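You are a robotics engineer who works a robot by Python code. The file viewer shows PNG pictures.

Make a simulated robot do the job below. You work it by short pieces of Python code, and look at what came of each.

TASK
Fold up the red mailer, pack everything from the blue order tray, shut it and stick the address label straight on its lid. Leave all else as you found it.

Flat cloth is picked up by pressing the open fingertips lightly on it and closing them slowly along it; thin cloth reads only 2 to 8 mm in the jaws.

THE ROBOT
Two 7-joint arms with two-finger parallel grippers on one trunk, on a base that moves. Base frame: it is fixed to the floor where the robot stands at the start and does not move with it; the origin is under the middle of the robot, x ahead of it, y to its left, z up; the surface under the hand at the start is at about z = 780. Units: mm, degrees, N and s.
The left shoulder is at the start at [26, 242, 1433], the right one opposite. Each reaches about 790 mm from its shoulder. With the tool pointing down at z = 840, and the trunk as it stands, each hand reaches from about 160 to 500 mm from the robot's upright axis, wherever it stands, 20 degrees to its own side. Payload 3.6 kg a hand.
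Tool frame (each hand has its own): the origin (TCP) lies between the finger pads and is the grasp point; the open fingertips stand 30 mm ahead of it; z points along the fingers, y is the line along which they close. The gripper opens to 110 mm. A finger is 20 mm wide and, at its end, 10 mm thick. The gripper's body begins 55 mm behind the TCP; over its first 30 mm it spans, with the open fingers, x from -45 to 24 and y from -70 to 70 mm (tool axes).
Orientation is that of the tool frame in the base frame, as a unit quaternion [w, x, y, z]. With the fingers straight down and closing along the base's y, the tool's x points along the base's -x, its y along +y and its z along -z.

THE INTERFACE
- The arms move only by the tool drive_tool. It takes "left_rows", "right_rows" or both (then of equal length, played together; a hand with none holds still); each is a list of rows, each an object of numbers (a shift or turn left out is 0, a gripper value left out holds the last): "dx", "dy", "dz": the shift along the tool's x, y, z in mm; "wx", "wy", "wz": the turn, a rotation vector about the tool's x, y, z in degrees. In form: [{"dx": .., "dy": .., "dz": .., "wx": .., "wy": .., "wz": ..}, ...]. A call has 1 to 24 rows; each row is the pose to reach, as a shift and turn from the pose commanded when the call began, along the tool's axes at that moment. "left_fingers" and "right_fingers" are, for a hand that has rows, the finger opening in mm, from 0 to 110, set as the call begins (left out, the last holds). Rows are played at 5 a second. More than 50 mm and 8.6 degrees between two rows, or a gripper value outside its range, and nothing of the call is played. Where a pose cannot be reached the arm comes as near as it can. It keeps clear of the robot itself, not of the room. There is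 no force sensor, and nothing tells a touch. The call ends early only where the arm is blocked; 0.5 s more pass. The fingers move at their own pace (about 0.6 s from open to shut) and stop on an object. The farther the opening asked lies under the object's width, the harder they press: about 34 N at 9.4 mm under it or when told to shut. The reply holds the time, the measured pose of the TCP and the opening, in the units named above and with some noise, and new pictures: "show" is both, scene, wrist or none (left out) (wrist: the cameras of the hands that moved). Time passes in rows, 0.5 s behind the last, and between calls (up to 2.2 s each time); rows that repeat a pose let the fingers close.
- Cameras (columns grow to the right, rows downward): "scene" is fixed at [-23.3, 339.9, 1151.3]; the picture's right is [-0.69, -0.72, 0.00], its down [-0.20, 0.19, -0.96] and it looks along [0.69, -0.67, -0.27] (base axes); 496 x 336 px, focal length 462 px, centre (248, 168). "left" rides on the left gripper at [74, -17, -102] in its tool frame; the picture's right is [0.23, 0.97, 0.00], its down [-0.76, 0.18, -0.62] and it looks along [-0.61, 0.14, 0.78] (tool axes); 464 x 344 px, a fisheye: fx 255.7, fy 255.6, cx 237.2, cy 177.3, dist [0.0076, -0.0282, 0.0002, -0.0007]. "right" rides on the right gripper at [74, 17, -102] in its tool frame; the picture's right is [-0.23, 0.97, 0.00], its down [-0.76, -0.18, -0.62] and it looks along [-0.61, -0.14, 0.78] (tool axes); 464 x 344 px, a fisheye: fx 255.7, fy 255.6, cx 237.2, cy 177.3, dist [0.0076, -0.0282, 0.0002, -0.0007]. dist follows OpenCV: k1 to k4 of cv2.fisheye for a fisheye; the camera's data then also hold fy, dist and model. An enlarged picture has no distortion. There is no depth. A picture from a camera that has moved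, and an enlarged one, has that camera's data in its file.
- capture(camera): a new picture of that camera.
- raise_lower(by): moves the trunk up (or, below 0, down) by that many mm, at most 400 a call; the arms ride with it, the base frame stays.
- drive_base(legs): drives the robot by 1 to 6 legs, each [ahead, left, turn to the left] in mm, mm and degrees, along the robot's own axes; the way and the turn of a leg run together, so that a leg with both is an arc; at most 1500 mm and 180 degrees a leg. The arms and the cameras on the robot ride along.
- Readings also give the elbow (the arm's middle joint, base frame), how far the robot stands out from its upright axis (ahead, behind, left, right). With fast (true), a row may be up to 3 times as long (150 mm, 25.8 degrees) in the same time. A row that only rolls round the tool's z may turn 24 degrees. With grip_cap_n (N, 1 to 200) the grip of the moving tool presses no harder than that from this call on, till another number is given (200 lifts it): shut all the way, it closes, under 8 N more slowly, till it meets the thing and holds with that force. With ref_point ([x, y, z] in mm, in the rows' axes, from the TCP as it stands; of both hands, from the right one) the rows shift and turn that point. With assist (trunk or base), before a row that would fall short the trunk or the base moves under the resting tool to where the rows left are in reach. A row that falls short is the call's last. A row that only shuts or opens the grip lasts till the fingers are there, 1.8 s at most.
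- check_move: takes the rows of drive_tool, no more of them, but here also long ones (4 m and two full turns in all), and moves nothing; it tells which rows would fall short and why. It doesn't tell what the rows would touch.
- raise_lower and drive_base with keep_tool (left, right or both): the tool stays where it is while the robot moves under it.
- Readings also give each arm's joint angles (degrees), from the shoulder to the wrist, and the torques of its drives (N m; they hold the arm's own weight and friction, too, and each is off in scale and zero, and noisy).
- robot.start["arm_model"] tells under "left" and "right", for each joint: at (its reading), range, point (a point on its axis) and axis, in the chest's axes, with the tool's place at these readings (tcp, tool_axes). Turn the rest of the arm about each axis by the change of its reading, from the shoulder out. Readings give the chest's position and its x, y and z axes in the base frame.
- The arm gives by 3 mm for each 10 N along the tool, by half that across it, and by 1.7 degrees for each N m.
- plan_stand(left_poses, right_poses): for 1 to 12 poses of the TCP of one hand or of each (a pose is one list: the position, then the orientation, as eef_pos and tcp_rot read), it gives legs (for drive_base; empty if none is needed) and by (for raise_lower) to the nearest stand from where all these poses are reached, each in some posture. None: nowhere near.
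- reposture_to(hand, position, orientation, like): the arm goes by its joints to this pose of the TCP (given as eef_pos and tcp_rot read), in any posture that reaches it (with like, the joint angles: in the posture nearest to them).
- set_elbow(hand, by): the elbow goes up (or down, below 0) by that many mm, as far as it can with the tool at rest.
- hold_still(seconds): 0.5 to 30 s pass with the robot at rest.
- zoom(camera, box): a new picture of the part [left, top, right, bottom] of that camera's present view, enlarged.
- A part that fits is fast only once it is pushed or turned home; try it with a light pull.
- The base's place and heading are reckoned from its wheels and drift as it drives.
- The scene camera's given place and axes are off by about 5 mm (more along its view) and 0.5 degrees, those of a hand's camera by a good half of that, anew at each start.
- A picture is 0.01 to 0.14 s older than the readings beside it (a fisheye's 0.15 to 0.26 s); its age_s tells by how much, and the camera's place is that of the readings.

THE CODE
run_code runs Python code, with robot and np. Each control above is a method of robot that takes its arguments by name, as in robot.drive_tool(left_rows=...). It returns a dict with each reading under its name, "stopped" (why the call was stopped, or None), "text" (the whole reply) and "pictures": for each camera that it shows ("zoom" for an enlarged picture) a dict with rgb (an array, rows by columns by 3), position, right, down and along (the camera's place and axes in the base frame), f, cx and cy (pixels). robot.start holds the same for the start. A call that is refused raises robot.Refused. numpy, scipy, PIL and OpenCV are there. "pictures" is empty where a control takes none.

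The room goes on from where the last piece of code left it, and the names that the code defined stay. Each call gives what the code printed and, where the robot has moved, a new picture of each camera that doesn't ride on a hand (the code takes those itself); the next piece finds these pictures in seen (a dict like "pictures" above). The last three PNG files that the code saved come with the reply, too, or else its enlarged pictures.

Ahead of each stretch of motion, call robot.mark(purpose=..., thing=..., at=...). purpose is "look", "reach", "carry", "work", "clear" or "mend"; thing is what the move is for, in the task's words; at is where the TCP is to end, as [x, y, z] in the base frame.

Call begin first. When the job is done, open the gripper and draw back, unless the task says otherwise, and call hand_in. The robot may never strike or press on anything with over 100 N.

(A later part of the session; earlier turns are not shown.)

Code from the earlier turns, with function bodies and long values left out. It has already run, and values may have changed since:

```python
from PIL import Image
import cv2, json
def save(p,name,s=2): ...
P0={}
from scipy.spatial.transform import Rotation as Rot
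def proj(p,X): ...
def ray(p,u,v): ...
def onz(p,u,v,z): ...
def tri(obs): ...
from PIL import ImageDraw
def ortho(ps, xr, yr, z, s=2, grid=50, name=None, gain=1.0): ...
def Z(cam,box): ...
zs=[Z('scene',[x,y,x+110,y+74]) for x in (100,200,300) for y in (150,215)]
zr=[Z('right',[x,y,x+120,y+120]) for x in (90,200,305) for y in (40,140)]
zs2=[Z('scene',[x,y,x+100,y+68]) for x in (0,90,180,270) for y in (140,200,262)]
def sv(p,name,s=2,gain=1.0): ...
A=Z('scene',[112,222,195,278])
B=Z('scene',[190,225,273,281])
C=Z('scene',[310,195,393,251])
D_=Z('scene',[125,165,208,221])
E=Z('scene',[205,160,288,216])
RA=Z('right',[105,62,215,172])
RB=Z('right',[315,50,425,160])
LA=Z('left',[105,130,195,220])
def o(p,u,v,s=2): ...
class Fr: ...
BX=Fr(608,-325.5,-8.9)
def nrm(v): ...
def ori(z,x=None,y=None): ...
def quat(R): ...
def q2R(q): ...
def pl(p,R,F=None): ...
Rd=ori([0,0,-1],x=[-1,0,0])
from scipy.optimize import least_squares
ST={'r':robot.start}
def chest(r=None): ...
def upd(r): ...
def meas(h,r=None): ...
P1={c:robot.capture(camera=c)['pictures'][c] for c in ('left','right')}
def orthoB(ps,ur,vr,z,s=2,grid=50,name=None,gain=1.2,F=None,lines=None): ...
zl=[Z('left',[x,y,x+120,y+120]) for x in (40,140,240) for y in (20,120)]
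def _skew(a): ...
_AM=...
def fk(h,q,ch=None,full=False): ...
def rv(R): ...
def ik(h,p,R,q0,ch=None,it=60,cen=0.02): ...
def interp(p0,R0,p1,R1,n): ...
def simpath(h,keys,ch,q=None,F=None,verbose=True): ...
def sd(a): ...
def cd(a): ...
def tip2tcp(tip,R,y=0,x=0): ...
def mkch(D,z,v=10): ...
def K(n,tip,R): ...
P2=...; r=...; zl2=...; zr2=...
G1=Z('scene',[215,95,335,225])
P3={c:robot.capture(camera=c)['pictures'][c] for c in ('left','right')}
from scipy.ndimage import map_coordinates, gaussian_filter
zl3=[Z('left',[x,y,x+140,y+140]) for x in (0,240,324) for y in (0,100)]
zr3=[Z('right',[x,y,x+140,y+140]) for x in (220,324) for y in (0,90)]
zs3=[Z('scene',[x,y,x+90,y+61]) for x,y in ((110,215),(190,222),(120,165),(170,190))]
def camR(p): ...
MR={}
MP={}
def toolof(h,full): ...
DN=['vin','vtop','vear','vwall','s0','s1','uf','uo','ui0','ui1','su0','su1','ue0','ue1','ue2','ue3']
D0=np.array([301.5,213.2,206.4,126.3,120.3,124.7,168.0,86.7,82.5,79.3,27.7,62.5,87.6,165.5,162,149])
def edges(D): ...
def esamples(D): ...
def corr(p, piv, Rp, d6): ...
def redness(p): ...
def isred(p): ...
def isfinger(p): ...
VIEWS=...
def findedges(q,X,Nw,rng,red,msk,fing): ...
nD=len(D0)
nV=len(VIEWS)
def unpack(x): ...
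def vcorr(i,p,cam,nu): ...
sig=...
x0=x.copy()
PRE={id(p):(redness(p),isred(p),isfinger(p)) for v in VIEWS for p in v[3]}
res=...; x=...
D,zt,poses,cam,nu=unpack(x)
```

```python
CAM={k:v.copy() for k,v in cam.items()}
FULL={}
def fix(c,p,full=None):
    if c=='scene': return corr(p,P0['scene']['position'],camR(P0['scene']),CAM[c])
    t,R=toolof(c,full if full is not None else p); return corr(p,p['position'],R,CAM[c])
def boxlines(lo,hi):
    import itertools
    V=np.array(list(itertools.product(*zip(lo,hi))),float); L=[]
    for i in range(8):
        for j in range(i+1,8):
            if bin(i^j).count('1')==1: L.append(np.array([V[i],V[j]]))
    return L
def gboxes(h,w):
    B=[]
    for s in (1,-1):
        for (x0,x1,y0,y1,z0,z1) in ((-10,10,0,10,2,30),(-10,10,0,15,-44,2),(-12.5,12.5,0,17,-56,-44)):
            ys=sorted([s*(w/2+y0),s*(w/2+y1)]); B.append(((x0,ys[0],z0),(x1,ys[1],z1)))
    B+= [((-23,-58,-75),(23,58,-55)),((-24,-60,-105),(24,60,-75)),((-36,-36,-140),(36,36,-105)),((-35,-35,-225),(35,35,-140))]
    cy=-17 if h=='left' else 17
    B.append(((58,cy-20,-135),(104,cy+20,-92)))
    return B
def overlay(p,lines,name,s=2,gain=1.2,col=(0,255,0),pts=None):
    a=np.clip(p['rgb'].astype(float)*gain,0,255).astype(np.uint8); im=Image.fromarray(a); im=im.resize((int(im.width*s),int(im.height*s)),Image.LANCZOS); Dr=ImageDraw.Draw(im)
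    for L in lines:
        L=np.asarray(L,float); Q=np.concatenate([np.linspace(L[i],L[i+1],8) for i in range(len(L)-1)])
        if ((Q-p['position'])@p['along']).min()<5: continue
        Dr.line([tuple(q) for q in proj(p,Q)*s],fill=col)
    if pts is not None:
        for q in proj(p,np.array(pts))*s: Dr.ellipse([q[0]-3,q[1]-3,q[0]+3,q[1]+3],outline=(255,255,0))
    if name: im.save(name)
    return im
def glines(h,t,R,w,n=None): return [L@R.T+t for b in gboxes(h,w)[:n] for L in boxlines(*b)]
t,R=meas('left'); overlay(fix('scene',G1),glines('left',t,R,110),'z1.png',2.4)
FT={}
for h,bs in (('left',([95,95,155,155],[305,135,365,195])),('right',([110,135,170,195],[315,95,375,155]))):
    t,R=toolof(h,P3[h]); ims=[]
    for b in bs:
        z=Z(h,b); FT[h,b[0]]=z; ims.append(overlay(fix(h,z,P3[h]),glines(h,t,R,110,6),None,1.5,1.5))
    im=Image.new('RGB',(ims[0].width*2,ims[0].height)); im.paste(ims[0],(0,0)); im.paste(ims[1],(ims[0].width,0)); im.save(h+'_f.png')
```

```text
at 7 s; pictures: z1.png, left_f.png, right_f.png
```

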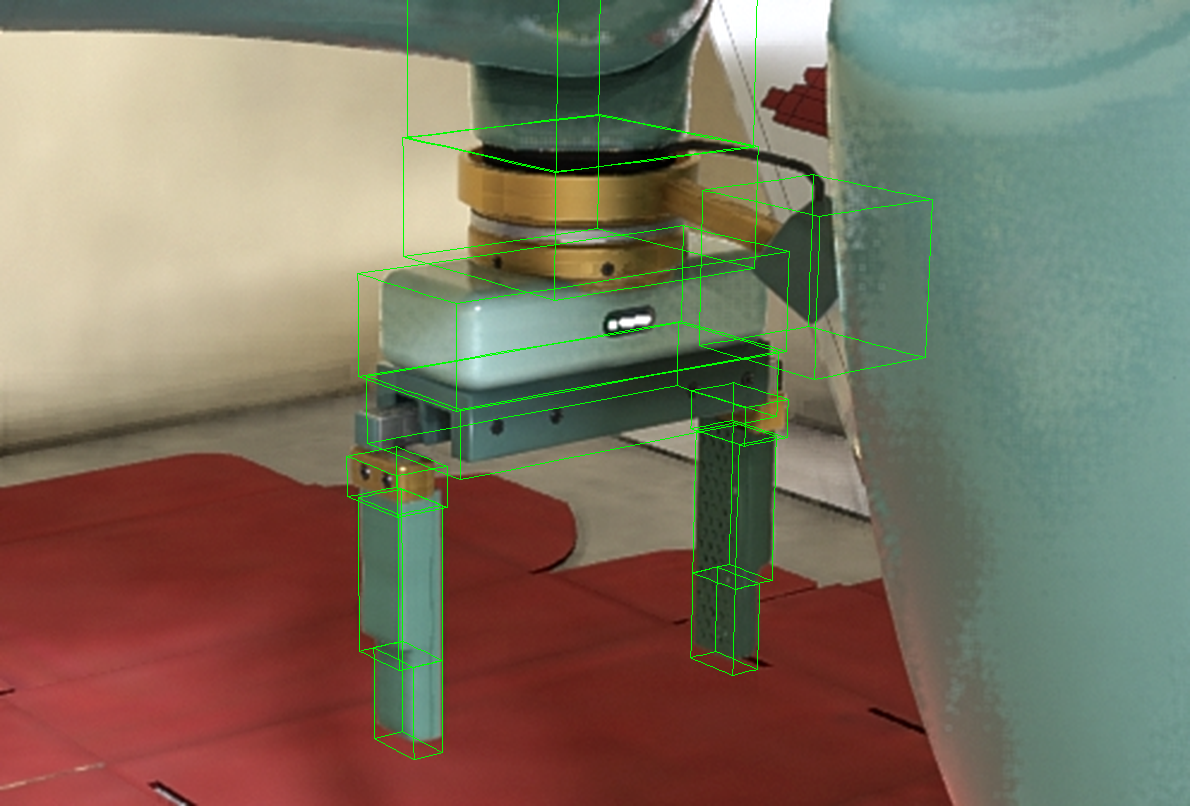

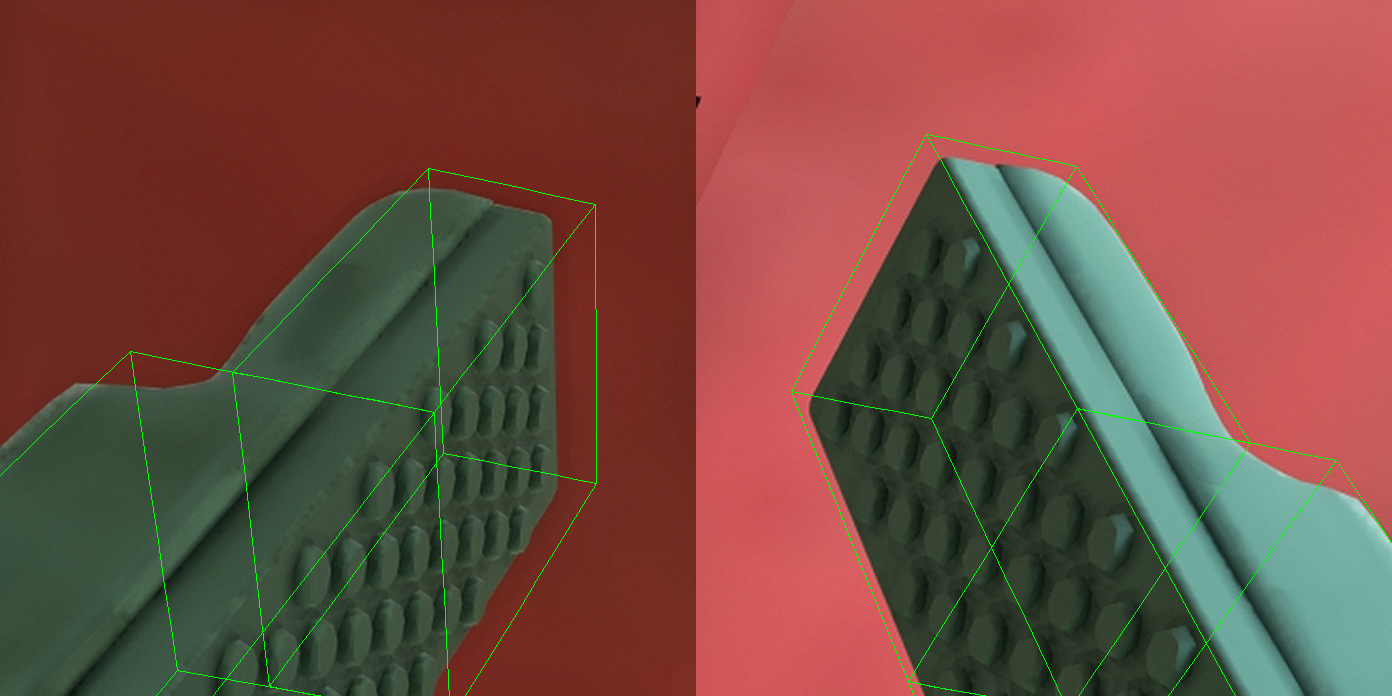

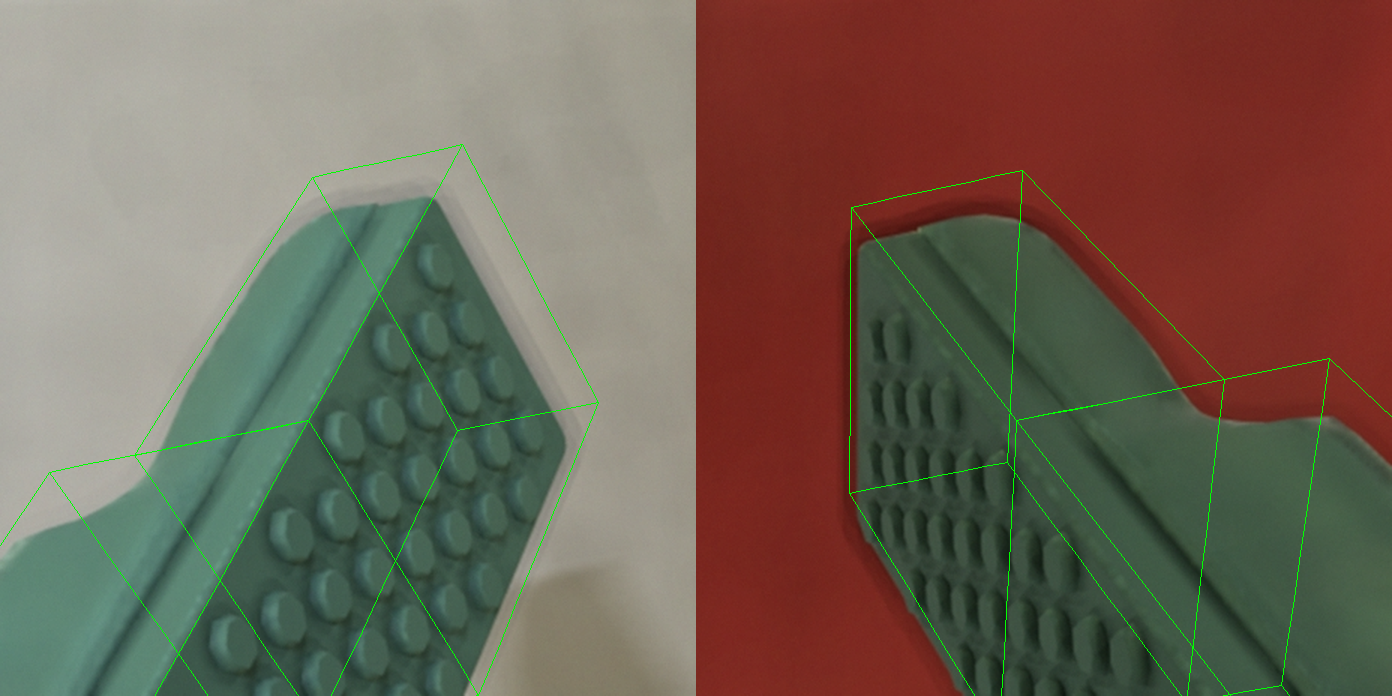

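```python
FO=[('left',95,(550,216),(1,-1)),('left',95,(557,497),(-1,-1)),('left',305,(247,157),(1,1)),('left',305,(113,408),(-1,1)),
    ('right',110,(434,198),(1,-1)),('right',110,(567,440),(-1,-1)),('right',315,(163,245),(1,1)),('right',315,(161,524),(-1,1))]
def res2(y):
    x=y[:-3]; fx,fy,fz=y[-3:]; D,zt,poses,cam,nu=unpack(x); out=[]
    for h,k,uv,sg in FO:
        t,R=toolof(h,P3[h]); q=corr(FT[h,k],P3[h]['position'],R,cam[h])
        out+=list((proj(q,t+R@np.array([sg[0]*fx,sg[1]*fy,fz]))-np.array(uv)/1.5)/3)
    return np.r_[res(x),out,(fx-9.8)/0.3,(fy-55.5)/0.5,(fz-29)/1.5]
s=least_squares(res2,np.r_[x,9.8,55.5,29],loss='soft_l1',max_nfev=15); y=s.x
D,zt,poses,cam,nu=unpack(y[:-3]); print(dict(zip(DN,np.round(D,1).tolist()))); print(zt,poses,cam,y[-3:]); print(res2(y)[-19:]); print(nu)
```

```text
{'vin': 299.5, 'vtop': 213.2, 'vear': 205.1, 'vwall': 126.3, 's0': 119.6, 's1': 124.1, 'uf': 167.1, 'uo': 86.7, 'ui0': 81.3, 'ui1': 78.4, 'su0': 27.5, 'su1': 61.8, 'ue0': 87.6, 'ue1': 164.8, 'ue2': 161.4, 'ue3': 149.2}
784.071589527607 [[ 603.11 -325.01   -9.18]
 [ 603.24 -322.53   -9.21]
 [ 600.28 -321.46   -9.21]] {'left': array([-1.14,  2.3 ,  1.74,  0.21,  0.06,  0.21]), 'right': array([ 1.56,  0.4 ,  0.39, -0.08,  0.35,  0.1 ]), 'scene': array([ 0.28,  1.86, -1.14,  0.29,  0.05,  0.27])} [ 9.7  55.75 27.67]
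[ 0.49  0.58  0.19 -0.64 -0.41 -0.1  -0.41  0.22 -0.57 -0.63  0.04  0.87  0.2  -0.04  0.4  -0.29 -0.34  0.51 -0.89]
[[-0.17 -0.06  0.57  0.04  0.01  0.02]
 [ 0.15  0.08  0.05 -0.01  0.03 -0.  ]
 [ 0.07  0.01 -1.67 -0.01 -0.02  0.  ]
 [ 0.15 -0.39  0.07  0.    0.06  0.02]
 [-0.01  0.13  0.2  -0.01  0.03 -0.  ]
 [-0.14  0.42  0.13  0.05 -0.04 -0.  ]
 [-0.04 -0.18 -0.66 -0.04 -0.02 -0.  ]
 [-0.   -0.   -0.   -0.   -0.   -0.  ]]
at 7 s; pictures: none, as the robot has not moved
```

```python
CAM={k:v.copy() for k,v in cam.items()}
B0=Fr(*poses[0],781.); BX=Fr(*poses[2],781.)
ODO=[B0,Fr(*poses[2],781.)]
def xform(p,Fa,Fb):
    q=dict(p); q['position']=Fb.w(Fa.l(p['position']))
    for k in ('right','down','along'): q[k]=Fb.R@Fa.R.T@p[k]
    return q
def fix(c,p,full=None,odo=True):
    if c=='scene':
        q=corr(p,P0['scene']['position'],camR(P0['scene']),CAM[c]); return xform(q,*ODO) if odo else q
    t,R=toolof(c,full if full is not None else p); return corr(p,p['position'],R,CAM[c])
orthoB([fix('scene',p) for p in [P0['scene']]+zs2+[D_,E]],(60,480),(-330,400),3,1.8,name='o1.png',gain=1.4)
orthoB([fix('right',p,P2['right']) for p in [P2['right']]+zr2],(60,480),(-330,400),3,1.8,name='o2.png',gain=1.6)
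```

```text
at 7 s; pictures: o1.png, o2.png
```

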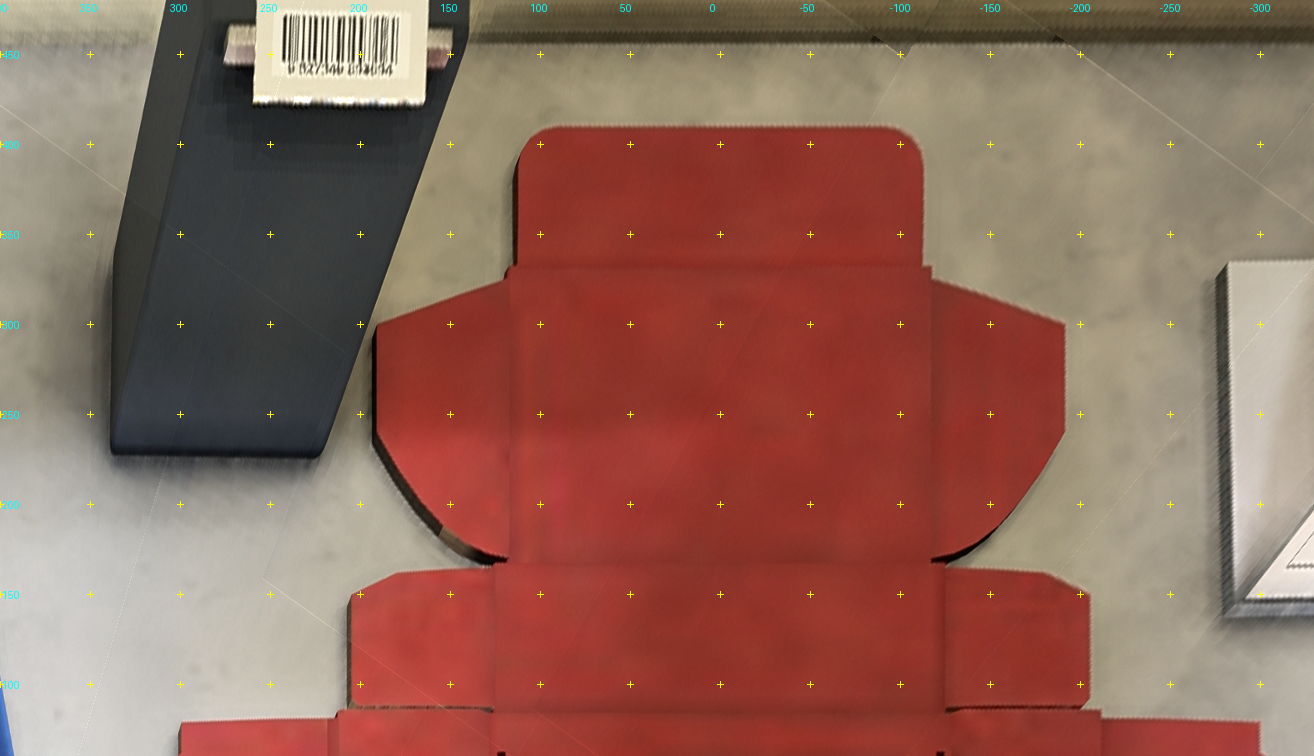

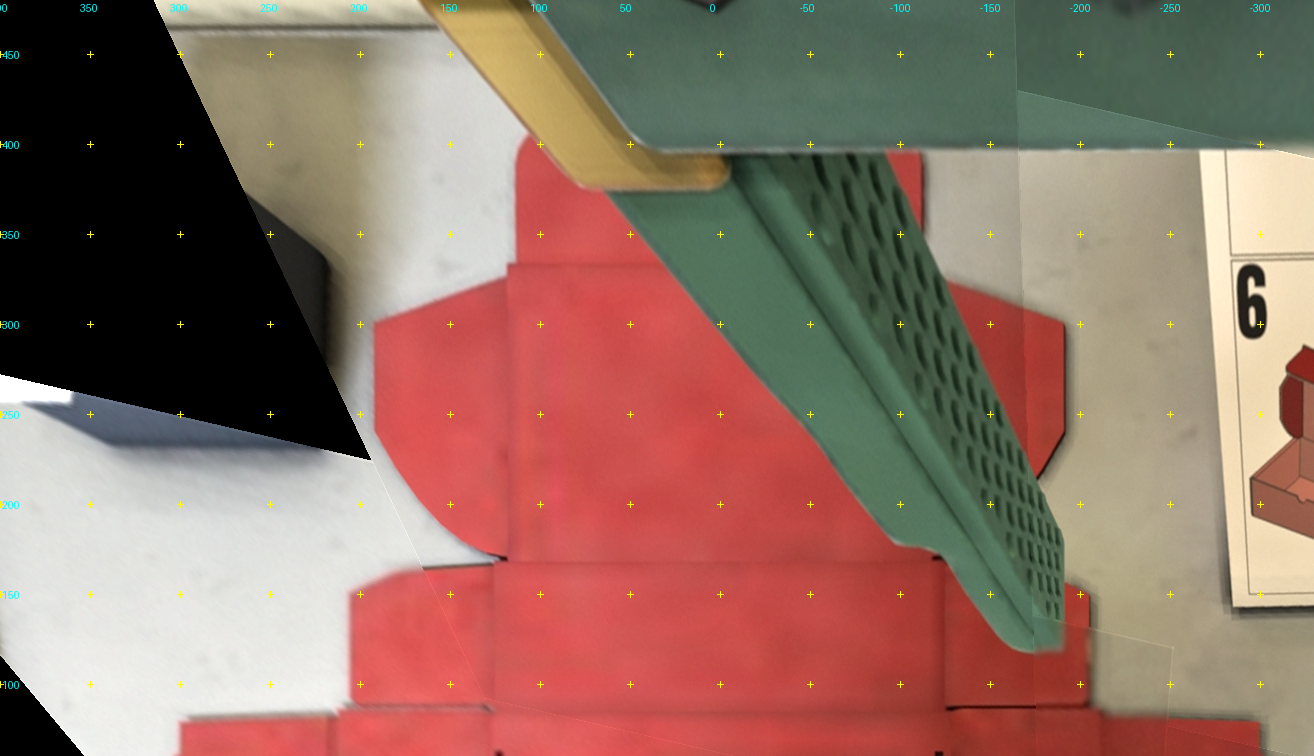

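```python
from matplotlib.path import Path as MPath
```

```text
Traceback (most recent call last):
  File "code22", line 2, in <module>
    from matplotlib.path import Path as MPath
ModuleNotFoundError: No module named 'matplotlib'
at 7 s; pictures: none, as the robot has not moved
```

```python
UH=84.7; VH=128.6; VE=126.3; UT=167.3; UL=333.; VL=117.5; ZH=1.5
def mir(P,su,sv_): return [(a*su,b*sv_) for a,b in P]
PAN={'floor':(None,None,None,[(UH,VH),(UH,-VH),(-UH,-VH),(-UH,VH)]),
 'F':('floor',(-UH,0),(0,1,0),[(-UH,VE),(-UT,VE),(-UT,-VE),(-UH,-VE)]),
 'B':('floor',(UH,0),(0,-1,0),[(UH,VE),(UT,VE),(UT,-VE),(UH,-VE)]),
 'lid':('B',(UT,0),(0,-1,0),[(UT,VL),(UL,VL),(UL,-VL),(UT,-VL)]),
 'flap':('lid',(UL,0),(0,-1,0),[(UL,113),(390,113),(404,107),(410,92),(410,-92),(404,-107),(390,-113),(UL,-113)])}
for n,s in (('L',1),('R',-1)):
    ear=[(87.6,VE),(87.6,202),(91,205.2),(149.2,205.2),(161.4,180),(165,VE)]
    PAN['eF'+n]=('F',(0,s*VE),(s,0,0),mir(ear,-1,s)); PAN['eB'+n]=('B',(0,s*VE),(s,0,0),mir(ear,1,s))
    PAN['o'+n]=('floor',(0,s*VH),(s,0,0),mir([(86.7,VH),(86.7,213.2),(-86.7,213.2),(-86.7,VH)],1,s))
    PAN['s'+n]=('o'+n,(0,s*213.2),(s,0,0),mir([(81.5,213.2),(81.5,219.8),(-81.5,219.8),(-81.5,213.2)],1,s))
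    PAN['i'+n]=('s'+n,(0,s*219.8),(s,0,0),mir([(81.4,219.8),(78.4,299.6),(60,299.6),(59,303),(30,303),(29,299.6),(-29,299.6),(-30,303),(-59,303),(-60,299.6),(-78.4,299.6),(-81.4,219.8)],1,s))
    PAN['w'+n]=('lid',(0,s*VL),(s,0,0),mir([(170,VL),(173,130),(180,146),(190,158),(205,170),(222,181),(241,191.5),(301,191.5),(326,VL)],1,s))
def pT(n,ang):
    par,pt,ax,poly=PAN[n]
    if par is None: return np.eye(3),np.zeros(3)
    Rp,tp=pT(par,ang); R=Rot.from_rotvec(np.array(ax,float)*np.radians(ang.get(n,0))).as_matrix(); c=np.array([pt[0],pt[1],ZH])
    return Rp@R,Rp@(c-R@c)+tp
def ppt(n,ang,u,v,z=ZH):
    R,t=pT(n,ang); return R@np.array([u,v,z],float)+t
def plines(ang,z=ZH,F=None,names=None):
    F=F or BX; L=[]
    for n in names or PAN:
        R,t=pT(n,ang); P=np.array([(a,b,z) for a,b in PAN[n][3]+PAN[n][3][:1]],float); L.append(F.w(P@R.T+t))
    return L
PS={}
for n,v in PAN.items():
    P=np.array(v[3],np.float32); lo,hi=P.min(0),P.max(0)
    G=[(a,b) for a in np.arange(lo[0],hi[0],6) for b in np.arange(lo[1],hi[1],6) if cv2.pointPolygonTest(P,(float(a),float(b)),False)>0]
    for i in range(len(P)):
        a,b=P[i],P[(i+1)%len(P)]; G+=list(np.linspace(a,b,int(np.linalg.norm(b-a)/3)+2))
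    G=np.array(G,float); PS[n]=np.c_[G,np.full(len(G),ZH)]
def gparts(h,w):
    B=gboxes(h,w); names=['f+','f+','m+','f-','f-','m-','rail','body','ring','wrist','cam']
    B.append(((-45,-15,-100),(-24,15,-72))); names.append('plug')
    B.append(((-20,-w/2-16,-69),(20,w/2+16,-56))); names.append('rail')
    return list(zip(names,B))
def boxdist(P,lo,hi):
    d=np.maximum(np.array(lo)-P,P-np.array(hi)); return np.linalg.norm(np.maximum(d,0),axis=1)+np.minimum(d.max(1),0)
def gpoints(h,p,R,w):
    out=[]
    for n,(lo,hi) in gparts(h,w):
        g=np.stack(np.meshgrid(*[np.linspace(a,b,max(int((b-a)/12),1)+1) for a,b in zip(lo,hi)]),-1).reshape(-1,3); out.append((n,g@R.T+p))
    return out
OBST={'stand':((200,215,0),(345,340,76)),'card':((135,-620,0),(340,-280,250))}
def clear(h,p,R,w,ang,other=None,thr=8,skip=()):
    # all in box frame
    res={}
    G=gparts(h,w)
    for n in PAN:
        Rp,tp=pT(n,ang); Q=((PS[n]@Rp.T+tp)-p)@R
        for gn,(lo,hi) in G:
            d=boxdist(Q,lo,hi).min()-1.5
            if d<thr: res[gn,n]=min(res.get((gn,n),99),round(float(d),1))
    for gn,Q in gpoints(h,p,R,w):
        if Q[:,2].min()<thr: res[gn,'table']=min(res.get((gn,'table'),99),round(float(Q[:,2].min()),1))
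        for on,(lo,hi) in OBST.items():
            d=boxdist(Q,lo,hi).min()
            if d<thr+5: res[gn,on]=round(float(d),1)
        if other:
            Qo=(Q-other[1])@other[2]
            for on,(lo,hi) in gparts(other[0],other[3]):
                d=boxdist(Qo,lo,hi).min()
                if d<thr+12: res[gn,'other '+on]=min(res.get((gn,'other '+on),99),round(float(d),1))
    return {k:v for k,v in res.items() if k[0] not in skip and k[1] not in skip}
CMD={}; FW={'left':110,'right':110}
def sync(hs=('left','right'),a=1.0):
    for h in hs:
        p,R=meas(h)
        if h in CMD and a<1: p0,R0=CMD[h]; p=p0+a*(p-p0); R=R0@Rot.from_rotvec(a*rv(R0.T@R)).as_matrix()
        CMD[h]=(p,R)
sync()
def cur(h): p,R=CMD[h]; return BX.l(p),BX.R.T@R
def mcur(h): p,R=meas(h); return BX.l(p),BX.R.T@R
def torows(h,poses):
    p0,R0=CMD[h]; rows=[]
    for p,R in poses:
        d=R0.T@(BX.w(p)-p0); w=np.degrees(rv(R0.T@BX.R@R))
        rows.append(dict(dx=float(d[0]),dy=float(d[1]),dz=float(d[2]),wx=float(w[0]),wy=float(w[1]),wz=float(w[2])))
    return rows
def path(start,keys,v=40,w=7.5,n=None,rnd=15,ease=(True,True)):
    # smooth path through keys (box frame), eased at both ends
    Ks=[start]+list(keys); P=[Ks[0][0]]; Rs=[Ks[0][1]]
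    for (p0,R0),(p1,R1) in zip(Ks[:-1],Ks[1:]):
        m=int(max(np.linalg.norm(p1-p0)/2,np.degrees(np.linalg.norm(rv(R0.T@R1)))/0.4))+1
        for p,R in interp(np.array(p0,float),R0,np.array(p1,float),R1,m): P.append(p); Rs.append(R)
    P=np.array(P); Q=Rot.from_matrix(np.array(Rs)).as_quat()
    for i in range(1,len(Q)):
        if Q[i]@Q[i-1]<0: Q[i]*=-1
    if rnd and len(keys)>1:
        k=min(int(rnd/2),len(P)-1); X=np.c_[P,Q]; Xp=np.r_[2*X[0]-X[k:0:-1],X,2*X[-1]-X[-2:-k-2:-1]]
        ker=np.hanning(2*k+3)[1:-1]; ker/=ker.sum(); X=np.stack([np.convolve(Xp[:,j],ker,'valid') for j in range(7)],1); P,Q=X[:,:3],X[:,3:]; Q/=np.linalg.norm(Q,axis=1)[:,None]
    Rr=Rot.from_quat(Q); ds=np.maximum(np.linalg.norm(np.diff(P,axis=0),axis=1)/v,np.degrees((Rr[:-1].inv()*Rr[1:]).magnitude())/w)+1e-9; S=np.r_[0,np.cumsum(ds)]
    def prof(n):
        q=np.ones(n)
        for i,f in enumerate((0.35,0.7)):
            if i<n and ease[0]: q[i]=min(q[i],f)
            if i<n and ease[1]: q[n-1-i]=min(q[n-1-i],f)
        return q
    m=1
    while prof(m).sum()<S[-1]*prof(m).max() and not (prof(m).sum()>=S[-1]): m+=1
    while prof(m).sum()<S[-1]: m+=1
    if n: m=max(m,n)
    q=np.cumsum(prof(m)); q=q/q[-1]*S[-1]; out=[]
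    for s in q:
        qq=np.array([np.interp(s,S,Q[:,j]) for j in range(4)]); out.append((np.array([np.interp(s,S,P[:,j]) for j in range(3)]),Rot.from_quat(qq).as_matrix()))
    return out
def chk(L=None,R=None):
    kw={}
    n=max(len(L or []),len(R or []))
    for h,ps in (('left',L),('right',R)):
        if ps:
            ps=list(ps)+[ps[-1]]*(n-len(ps)); ix=np.unique(np.linspace(0,n-1,min(n,24)).round().astype(int)); kw[h+'_rows']=torows(h,[ps[i] for i in ix])
    r=robot.check_move(**kw); print(r['text']); return r
def report(hs=('left','right')):
    r=ST['r']
    for h in hs:
        p,R=mcur(h); pc,Rc=cur(h)
        print(h,'tcp',p.round(1),'err',(p-pc).round(1),'rot',np.degrees(rv(R@Rc.T)).round(1),'w',r[h+'_grip_width'],'q',np.round(r[h+'_joint angles']).astype(int).tolist(),'elb',BX.l(r[h+'_elbow']).round(),'tau',r[h+'_joint torques'])
LOG=[]
def go(L=None,R=None,lf=None,rf=None,quiet=False,**kw):
    n=max(len(L or []),len(R or [])); seq={}
    for h,ps in (('left',L),('right',R)):
        if ps: seq[h]=list(ps)+[ps[-1]]*(n-len(ps))
    nc=int(np.ceil(n/24)); sz=int(np.ceil(n/nc))
    for i in range(0,n,sz):
        a=dict(kw)
        for h,f in (('left',lf),('right',rf)):
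            if h in seq:
                a[h+'_rows']=torows(h,seq[h][i:i+sz])
                if f is not None: a[h+'_fingers']=float(f); FW[h]=f
        r=upd(robot.drive_tool(**a)); LOG.append(r)
        if r['stopped']:
            print(r['text']); sync(list(seq)); return False
        for h in seq:
            p,Rr=seq[h][i:i+sz][-1]; CMD[h]=(BX.w(p),BX.R@Rr)
    if not quiet: print('t',r['time'],[l for l in r['text'].split('\n') if not any(l.startswith(k) for k in ('time','left_','right_','trunk travel','robot x','stands out','chest'))]); report()
    return True
def mark(purpose,thing,p): robot.mark(purpose=purpose,thing=thing,at=[round(float(a),1) for a in BX.w(p)])
def T(tip,R,y=0,x=0): return (tip2tcp(tip,R,y,x),R)
def rot(ax,a): return Rot.from_rotvec(nrm(ax)*np.radians(a)).as_matrix()
U_,V_,Z_=np.eye(3)
Rh=ori([sd(35),0,-cd(35)],x=[-1,0,0])
HOLD=lambda dz: T([8,-58,3+dz],Rh,x=10)
Rs_=rot(U_,-2.5)@Rd
print(Rs_)
SC=lambda v,z: T([122,v,z],Rs_,y=55)
pr=path(cur('right'),[(np.array([-25,-200,65.]),ori([sd(18),0,-cd(18)],x=[-1,0,0])),HOLD(25),HOLD(4)],rnd=30)
plf=path(cur('left'),[SC(211,30),SC(211,6)],rnd=30)
print(len(pr),len(plf)); chk(plf,pr)
print(clear('right',*HOLD(0),90,{'B':125}),clear('left',*SC(211,0),110,{},other=('right',*HOLD(0),90)))
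```

```text
[[-1.    0.    0.  ]
 [ 0.    1.   -0.04]
 [ 0.   -0.04 -1.  ]]
10 9
right hand would fall short: row 1, 2, 3, 4, 5, 6, 7, 8, 9, 10 (row 1: the arm would meet the robot's body; short by 13.0 mm and 2.0 degrees; another posture of the arm reaches the last pose; with assist the robot looks for a place from which the rows are in reach)
{('f+', 'floor'): 1.6, ('f-', 'floor'): 1.6, ('plug', 'lid'): 5.5, ('f+', 'table'): 3.0, ('f-', 'table'): 3.0} {('f-', 'B'): 1.9, ('f+', 'eBL'): 4.4, ('f+', 'table'): -0.4, ('f-', 'table'): 4.8}
at 7 s; pictures: scene
```

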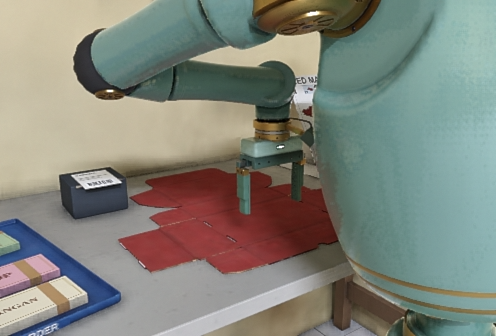

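```python
np.set_printoptions(precision=1)
def allik(h,p,R,n=60,ch=None,seed=0):
    rg=_AM[h]['rg']; rs=np.random.RandomState(seed); out=[]
    for i in range(n):
        q0=rs.uniform(rg[:,0]*0.8,rg[:,1]*0.8); q0[0]=rs.uniform(20,90); q0[1]=rs.uniform(0,70); q0[3]=90
        q,e,ea,P=ik(h,BX.w(p),BX.R@R,q0,ch,it=80,cen=0.0)
        if e<1 and ea<0.5: out.append((q,BX.l(P[3])))
    return out
print('chest',BX.l(chest()[0]))
sol=allik('right',*HOLD(25)); sol.sort(key=lambda s:(np.sign(s[0][5]),s[1][2]))
for q,e in sol: print(q.round(),e.round())
print('left');
q,e,ea,P=ik('left',BX.w(SC(211,6)[0]),BX.R@Rs_,ST['r']['left_joint angles']); print(q,e,BX.l(P[3]))
```

```text
chest [-381.6    4.4  431.7]
[   9.    0.  -36.  114.   14. -104.   65.] [-329. -221.  118.]
[   7.   -2.  -34.  114.   12. -103.   63.] [-336. -211.  118.]
[   7.   -2.  -34.  114.   12. -103.   62.] [-338. -209.  118.]
[  2. -11. -27. 114.   4. -97.  49.] [-364. -165.  125.]
[  17.   10.  -46.  114.   23. -109.   81.] [-288. -269.  126.]
[  1. -13. -26. 114.   3. -96.  47.] [-368. -157.  127.]
[  1. -13. -25. 114.   2. -95.  46.] [-370. -153.  128.]
[  19.   11.  -48.  114.   25. -110.   84.] [-280. -276.  129.]
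[  0. -15. -25. 114.   1. -94.  44.] [-372. -147.  130.]
[  21.   13.  -51.  114.   27. -110.   87.] [-269. -286.  134.]
[  22.   14.  -52.  114.   28. -111.   88.] [-265. -289.  136.]
[ -2. -19. -22. 114.  -2. -91.  38.] [-381. -125.  138.]
[ -2. -20. -21. 114.  -3. -91.  37.] [-382. -122.  139.]
[ -2. -20. -21. 114.  -3. -90.  37.] [-382. -122.  139.]
[ -2. -20. -21. 114.  -3. -90.  37.] [-382. -121.  139.]
[  24.   15.  -54.  114.   30. -111.   91.] [-257. -296.  140.]
[ -2. -21. -21. 114.  -3. -90.  36.] [-383. -118.  140.]
[ -3. -21. -21. 114.  -3. -90.  36.] [-384. -118.  140.]
[ -3. -22. -20. 114.  -4. -89.  34.] [-386. -112.  143.]
[ -3. -22. -20. 114.  -4. -89.  34.] [-386. -112.  143.]
[ -3. -22. -20. 114.  -4. -89.  34.] [-386. -111.  144.]
[ -3. -22. -20. 114.  -4. -89.  34.] [-386. -111.  144.]
[ -3. -22. -20. 114.  -4. -89.  34.] [-386. -111.  144.]
[  30.   19.  -61.  114.   35. -112.   99.] [-231. -314.  155.]
[  36.   22.  -67.  114.   39. -112.  106.] [-207. -327.  172.]
[  42.   24.  -75.  114.   42. -111.  112.] [-183. -337.  192.]
[  45.   24.  -77.  114.   44. -110.  114.] [-175. -340.  199.]
[  69.   24. -104.  114.   53. -102.  133.] [-103. -339.  284.]
[ 106.   -2. -146.  114.   56.  -71.  165.] [ -50. -208.  454.]
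[  2. -10. -28. 114. 125.  97. 171.] [-362. -168.  124.]
[  2. -10. -28. 114. 125.  97. 171.] [-362. -168.  124.]
[ -1. -16. -23. 114. 124.  93. 166.] [-376. -139.  132.]
[ -3. -22. -20. 114. 123.  89. 162.] [-386. -111.  144.]
[  55.   26.  -88.  114.  159.  108. -126.] [-143. -345.  233.]
[  57.   26.  -90.  114.  160.  107. -125.] [-138. -345.  238.]
[  61.   25.  -94.  114.  163.  106. -120.] [-126. -344.  252.]
[ 106.   -2. -146.  114. -163.   71.  -54.] [ -50. -208.  454.]
[ 106.   -2. -146.  114. -163.   71.  -54.] [ -50. -208.  454.]
[ 106.   -2. -146.  114. -163.   71.  -54.] [ -50. -208.  454.]
[ 106.   -2. -146.  114. -163.   71.  -54.] [ -50. -208.  454.]
[ 106.   -2. -146.  114. -163.   71.  -54.] [ -50. -208.  454.]
[ 106.   -2. -146.  114. -163.   71.  -54.] [ -50. -208.  454.]
[ 106.   -2. -146.  114. -163.   71.  -54.] [ -50. -208.  454.]
[ 106.   -2. -146.  114. -163.   71.  -54.] [ -50. -208.  454.]
[ 106.   -2. -146.  114. -163.   71.  -54.] [ -50. -208.  454.]
left
[ 72.4  23.4 -86.   67.5  98.8 -88.4  71. ] 0.001507402670858873 [-91.9 344.2 306.8]
at 7 s; pictures: none, as the robot has not moved
```

```python
qR=np.array(ST['r']['right_joint angles'],float)
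Rup=ori([sd(25),0,-cd(25)],x=[-1,0,0])
up=(np.array([-25,-330,190.]),Rup)
pr=path(cur('right'),[up]); plf=path(cur('left'),[SC(211,60)],rnd=30); chk(plf,pr)
q1,e,ea,P=ik('right',BX.w(up[0]),BX.R@up[1],qR); print(q1,e)
tg=(np.array([-10,-130,150.]),Rh)
q2,e,ea,P=ik('right',BX.w(tg[0]),BX.R@tg[1],[45,24,-77,114,44,-110,114]); print(q2,e,BX.l(P[3]))
for t in np.linspace(0,1,11):
    p,R,P,A_=fk('right',q1+(q2-q1)*t,full=True); print(round(t,1),BX.l(p).round(),(BX.R.T@R)[:,2].round(2),BX.l(P[3]).round(),BX.l(P[5]).round())
```

```text
right hand would fall short: row 1, 2, 3, 4, 5, 6, 7, 8 (row 1: the arm would meet the robot's body; short by 11.0 mm and 3.0 degrees; another posture of the arm reaches the last pose; with assist the robot looks for a place from which the rows are in reach)
[ 38.9 -22.   43.  136.1  76.5 163.   46.1] 42.88019807620901
[  48.1   37.4  -66.7  133.2   62.9 -123.9  117.3] 0.007711344515324799 [-179.2 -404.7  237.4]
0.0 [ -35. -370.  200.] [ 0.4 -0.1 -0.9] [-188. -138.  188.] [-111. -348.  373.]
0.1 [ -57. -441.  262.] [ 0.2 -0.6 -0.8] [-177. -165.  187.] [ -97. -329.  411.]
0.2 [ -70. -480.  376.] [ 0.1 -0.9 -0.3] [-168. -192.  187.] [ -88. -303.  442.]
0.3 [ -74. -455.  510.] [ 0.1 -1.   0.2] [-162. -219.  189.] [ -82. -271.  462.]
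0.4 [ -70. -357.  618.] [ 0.1 -0.6  0.8] [-157. -246.  192.] [ -80. -236.  471.]
0.5 [ -61. -211.  656.] [ 0.1 -0.1  1. ] [-155. -272.  197.] [ -80. -202.  467.]
0.6 [-48. -67. 607.] [0.2 0.6 0.8] [-155. -299.  202.] [ -83. -171.  452.]
0.7 [-35.  26. 486.] [0.3 0.9 0.3] [-157. -326.  209.] [ -88. -146.  425.]
0.8 [-23.  38. 339.] [ 0.4  0.9 -0.3] [-162. -352.  217.] [ -95. -130.  390.]
0.9 [-14. -26. 215.] [ 0.5  0.5 -0.7] [-169. -379.  226.] [-105. -125.  349.]
1.0 [ -10. -130.  150.] [ 0.6 -0.  -0.8] [-179. -405.  237.] [-119. -130.  306.]
at 7 s; pictures: scene
```

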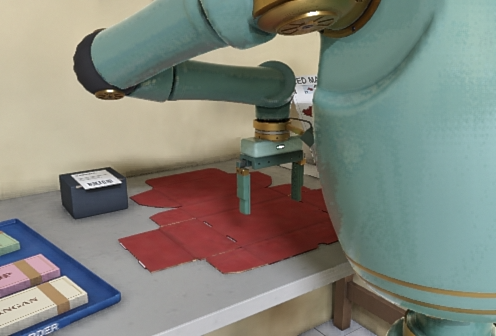

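```python
p0,R0=cur('right'); w0=p0-R0[:,2]*190; print(w0)
def cand(dw,zdir):
    zd=nrm(zdir); ax=np.cross(R0[:,2],zd); R=Rot.from_rotvec(nrm(ax)*np.arcsin(np.linalg.norm(ax))).as_matrix()@R0
    return (w0+np.array(dw)+zd*190,R)
for dw,zd in [((0,0,0),(sd(35),0.3,-cd(35))),((0,-30,30),(sd(35),0.3,-cd(35))),((20,-30,50),(sd(30),0.3,-cd(30))),((40,0,60),(sd(25),0.3,-cd(25))),((0,-60,50),(sd(30),0.5,-cd(30))),((30,-60,70),(sd(25),0.2,-cd(25)))]:
    c=cand(dw,zd); print(dw,c[0].round(),clear('right',*c,110,{},thr=20)); chk(None,path(cur('right'),[c]))
```

```text
[   4.2 -331.1  248.5]
(0, 0, 0) [ 109. -276.   99.] {('f-', 'card'): 11.5}
right hand would fall short: row 5 (row 5: the arm would meet the robot's body; short by 22.0 mm and 7.0 degrees; another posture of the arm reaches the last pose; with assist the robot looks for a place from which the rows are in reach)
(0, -30, 30) [ 109. -306.  129.] {('f-', 'card'): 11.5}
every row is in reach
(20, -30, 50) [ 115. -306.  141.] {('f-', 'card'): 5.6, ('rail', 'card'): 24.5, ('plug', 'card'): 13.9}
every row is in reach
(40, 0, 60) [ 121. -276.  144.] {('f-', 'card'): 0.3, ('m-', 'card'): 16.6, ('rail', 'card'): 14.6, ('body', 'card'): 19.2, ('ring', 'card'): 21.7, ('plug', 'card'): 1.2}
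every row is in reach
(0, -60, 50) [  89. -306.  151.] {('f-', 'card'): 17.4}
every row is in reach
(30, -60, 70) [ 113. -354.  150.] {('f+', 'card'): 14.2, ('f-', 'card'): 9.6, ('rail', 'card'): 24.5, ('plug', 'card'): 10.4}
every row is in reach
at 7 s; pictures: scene
```

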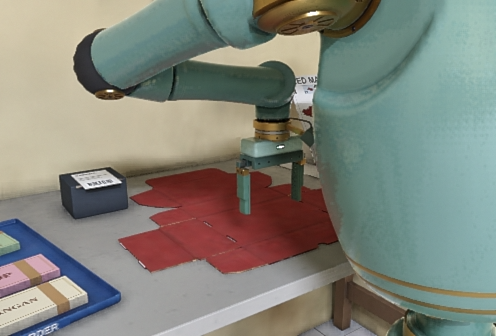

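```python
S0=fix('scene',P0['scene'])
def onplane(p,u,v,axis,val,F=None):
    F=F or BX; c=F.l(p['position']); d=ray(p,u,v)@F.R; return c+d*(val-c[axis])/d[axis]
bl=onplane(S0,320,178,2,0); br=onplane(S0,414,155,2,0); tl=onplane(S0,286,77,1,bl[1]); print(bl,br,tl)
for dw,zd in [((0,-30,90),(sd(35),0.5,-cd(35))),((-20,-30,90),(sd(40),0.6,-cd(40))),((-20,0,90),(sd(40),0.6,-cd(40))),((-30,-60,100),(sd(40),0.8,-cd(40))),((-40,-60,80),(sd(45),0.7,-cd(45))),((-40,-30,80),(sd(50),0.7,-cd(50)))]:
    c=cand(dw,zd); print(dw,c[0].round(),clear('right',*c,110,{},thr=20)); chk(None,path(cur('right'),[c]))
```

```text
[ 154.6 -296.3    0. ] [ 164.9 -724.5    0. ] [ 308.1 -296.3  262.9]
(0, -30, 90) [ 102. -276.  199.] {('f-', 'card'): 15.8}
right hand would fall short: row 1, 2, 3, 4, 5, 6, 7, 8, 9 (row 1: the arm would meet the robot's body; short by 9.0 mm and 2.0 degrees; another posture of the arm reaches the last pose; with assist the robot looks for a place from which the rows are in reach)
(-20, -30, 90) [  89. -263.  214.] {('f-', 'card'): 11.6}
right hand would fall short: row 1, 2, 3, 4, 5, 6, 7, 8, 9 (row 1: the arm would meet the robot's body; short by 10.0 mm and 3.0 degrees; another posture of the arm reaches the last pose; with assist the robot looks for a place from which the rows are in reach)
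(-20, 0, 90) [  89. -233.  214.] {('f-', 'card'): 13.0}
right hand would fall short: row 1, 2, 3, 4, 5, 6, 7, 8, 9 (row 1: the arm would meet the robot's body; short by 10.0 mm and 3.0 degrees; another posture of the arm reaches the last pose; with assist the robot looks for a place from which the rows are in reach)
(-30, -60, 100) [  70. -272.  235.] {}
right hand would fall short: row 1, 2, 3, 4, 5, 6, 7, 8, 9, 10 (row 1: the arm would meet the robot's body; short by 9.0 mm and 2.0 degrees; another posture of the arm reaches the last pose; with assist the robot looks for a place from which the rows are in reach)
(-40, -60, 80) [  74. -282.  218.] {('f-', 'card'): 23.4}
right hand would fall short: row 1, 2, 3, 4, 5, 6, 7, 8, 9, 10 (row 1: the arm would meet the robot's body; short by 8.0 mm and 3.0 degrees; another posture of the arm reaches the last pose; with assist the robot looks for a place from which the rows are in reach)
(-40, -30, 80) [  83. -252.  228.] {('f-', 'card'): 11.5}
right hand would fall short: row 1, 2, 3, 4, 5, 6, 7, 8, 9, 10, 11 (row 1: the arm would meet the robot's body; short by 8.0 mm and 2.0 degrees; another posture of the arm reaches the last pose; with assist the robot looks for a place from which the rows are in reach)
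at 7 s; pictures: scene
```

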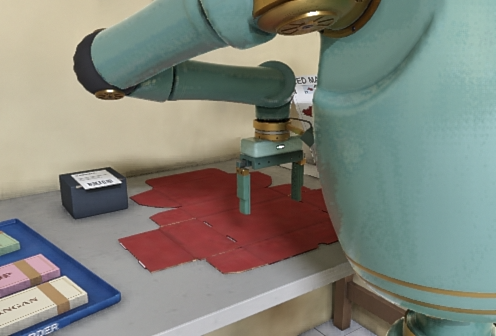

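```python
del OBST['card']
for i in range(9): OBST['card%d'%i]=((150+0.58*30*i,-725,30*i),(340,-288,30*i+30))
k1=cand((0,-40,35),(sd(35),0.35,-cd(35))); k2=cand((-25,-50,85),(sd(48),0.55,-cd(48)))
pr=path(cur('right'),[k1,k2],rnd=20); plf=path(cur('left'),[SC(211,40)],n=len(pr))
print(len(pr),k2[0],[clear('right',*c,110,{},thr=20) for c in pr]); chk(plf,pr)
q=qR.copy()
for p,R in pr: q,e,ea,P=ik('right',BX.w(p),BX.R@R,q)
print(q,e,BX.l(P[3]))
tg=(np.array([0,-110,120.]),Rh)
q2,e,ea,P=ik('right',BX.w(tg[0]),BX.R@tg[1],[45,24,-77,114,44,-110,114]); print(q2,e,BX.l(P[3]))
for t in np.linspace(0,1,11):
    p,R,P,A_=fk('right',q+(q2-q)*t,full=True); print(round(t,1),BX.l(p).round(),(BX.R.T@R)[:,2].round(2),BX.l(P[3]).round(),BX.l(P[5]).round())
```

```text
10 [ 102.9 -289.5  222.1] [{}, {}, {}, {}, {}, {}, {}, {}, {}, {}]
every row is in reach
[ 40.2 -12.5  40.5 112.6 144.8 145.7  99.2] 0.01035581221490465 [-174.6 -187.6  182.8]
[  46.5   33.5  -69.3  126.7   55.5 -118.5  114.1] 0.002548573413364243 [-178.5 -386.   223.1]
0.0 [ 103. -289.  222.] [ 0.7  0.5 -0.6] [-175. -188.  183.] [ -21. -381.  334.]
0.1 [ 130. -367.  247.] [ 0.7 -0.1 -0.7] [-168. -208.  185.] [  -8. -354.  376.]
0.2 [ 143. -421.  337.] [ 0.8 -0.5 -0.4] [-163. -228.  187.] [  -1. -320.  409.]
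0.3 [ 137. -409.  461.] [ 0.7 -0.7  0.2] [-159. -247.  190.] [   1. -280.  430.]
0.4 [ 113. -319.  565.] [ 0.6 -0.4  0.7] [-157. -267.  194.] [  -3. -239.  437.]
0.5 [  78. -179.  599.] [0.5 0.1 0.9] [-157. -286.  198.] [ -11. -200.  432.]
0.6 [ 41. -42. 545.] [0.3 0.7 0.7] [-158. -306.  202.] [ -23. -165.  415.]
0.7 [ 12.  43. 424.] [0.3 0.9 0.2] [-160. -325.  206.] [ -39. -137.  389.]
0.8 [ -4.  49. 281.] [ 0.3  0.9 -0.4] [-165. -345.  211.] [ -58. -118.  355.]
0.9 [ -6. -14. 170.] [ 0.4  0.5 -0.8] [-171. -366.  217.] [ -82. -109.  316.]
1.0 [   0. -110.  120.] [ 0.6 -0.  -0.8] [-178. -386.  223.] [-109. -110.  276.]
at 7 s; pictures: scene
```

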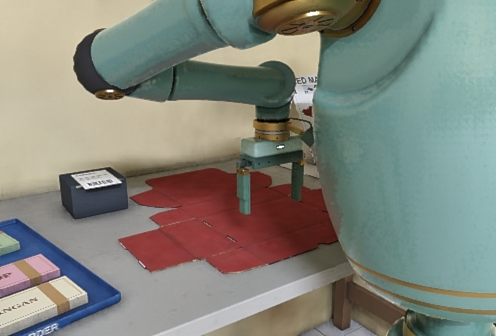

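```python
mark('reach','red mailer',HOLD(0)[0])
ok=go(plf,pr,rf=90)
if ok:
    try:
        r=upd(robot.reposture_to(hand='right',position=[float(a) for a in BX.w(tg[0])],orientation=quat(BX.R@tg[1]),like=[float(a) for a in q2])); print(r['text'])
        CMD['right']=(BX.w(tg[0]),BX.R@tg[1]); report()
    except robot.Refused as e: print('refused',e)
```

```text
t 9.8 ["left joints allow a turn about the tool's z of: [240.0, -100.0]", "right joints allow a turn about the tool's z of: [100.0, -290.0]"]
left tcp [121.5 157.9  72.7] err [-0.5  0.6  0.3] rot [-0.2  0.1  0. ] w 110.0 q [76, 26, -87, 72, 103, -92, 74] elb [-88. 358. 328.] tau [17.69, -0.19, 5.65, 1.3, 0.0, 0.0, 0.0]
right tcp [ 103.7 -289.2  221.4] err [ 0.8  0.3 -0.7] rot [ 0.2  0.1 -0.2] w 90.2 q [43, -15, 44, 113, 139, 148, 93] elb [-165. -170.  192.] tau [13.92, 1.15, -3.97, 4.59, 0.72, 0.26, 0.07]
time: 15.2
left_eef_pos: [745.9, -185.1, 854.0]
left_tcp_rot: [-0.003, 0.08, 0.997, -0.023]
left_grip_width: 110.0
left_joint angles: [76.6, 25.5, -87.3, 72.4, 103.1, -91.6, 74.6]
left_joint torques: [17.71, -0.09, 5.93, 1.62, 0.0, 0.03, -0.04]
left_elbow: [569.9, 42.3, 1109.3]
right_eef_pos: [582.2, -430.3, 900.3]
right_tcp_rot: [0.299, 0.077, 0.951, -0.026]
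right_grip_width: 90.2
right_joint angles: [45.4, 33.0, -68.0, 126.6, 55.4, -119.3, 113.5]
right_joint torques: [11.54, 1.06, 5.2, 4.27, -0.48, -0.39, 0.13]
right_elbow: [358.0, -670.7, 1000.2]
trunk travel left (down, up): [-326.0, 437.0]
robot x, y, heading: [177.7, -247.6, -9.1]
stands out: [603.0, 319.0, 418.0, 459.0]
chest position: [224.3, -254.6, 1212.7]
chest axes: [[0.9798, -0.1555, -0.1256], [0.1567, 0.9877, -0.0002], [0.1241, -0.0195, 0.9921]]
left tcp [121.9 157.9  73. ] err [-0.1  0.6  0.6] rot [-0.2  0.1  0. ] w 110.0 q [77, 26, -87, 72, 103, -92, 75] elb [-88. 354. 328.] tau [17.71, -0.09, 5.93, 1.62, 0.0, 0.03, -0.04]
right tcp [  -0.4 -110.3  119.3] err [-0.4 -0.3 -0.7] rot [-0.2  0.1 -0.1] w 90.2 q [45, 33, -68, 127, 55, -119, 114] elb [-183. -384.  219.] tau [11.54, 1.06, 5.2, 4.27, -0.48, -0.39, 0.13]
at 15 s; pictures: scene
```

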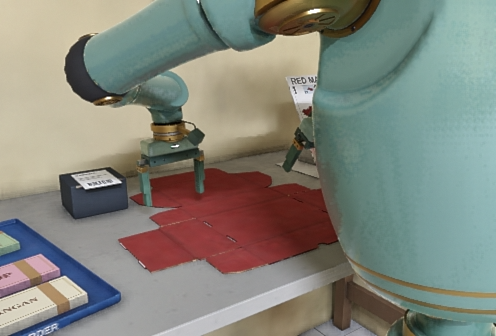

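```python
def cap(c): 
    p=robot.capture(camera=c)['pictures'][c]; FULL[c]=p; return fix(c,p)
def zoomf(c,box):
    if c!='scene' and c not in FULL: cap(c)
    return fix(c,Z(c,box),FULL.get(c))
def zoomat(c,pb,half=40):
    p=cap(c); u,v=proj(p,BX.w(pb)); h,w=p['rgb'].shape[:2]; hv=half if c!='scene' else half*336/496
    u=np.clip(u,half,w-half); v=np.clip(v,hv,h-hv)
    return zoomf(c,[u-half,v-hv,u+half,v+hv])
def side(ims,name):
    im=Image.new('RGB',(sum(i.width for i in ims),max(i.height for i in ims))); x_=0
    for i in ims: im.paste(i,(x_,0)); x_+=i.width
    im.save(name)
ANG={}
overlay(cap('left'),plines(ANG,3),'z1.png',2); overlay(cap('right'),plines(ANG,3),'z2.png',2)
overlay(zoomat('left',[122,200,3],50),plines(ANG,3),'z3.png',2)
```

```text
at 15 s; pictures: z1.png, z2.png, z3.png
```

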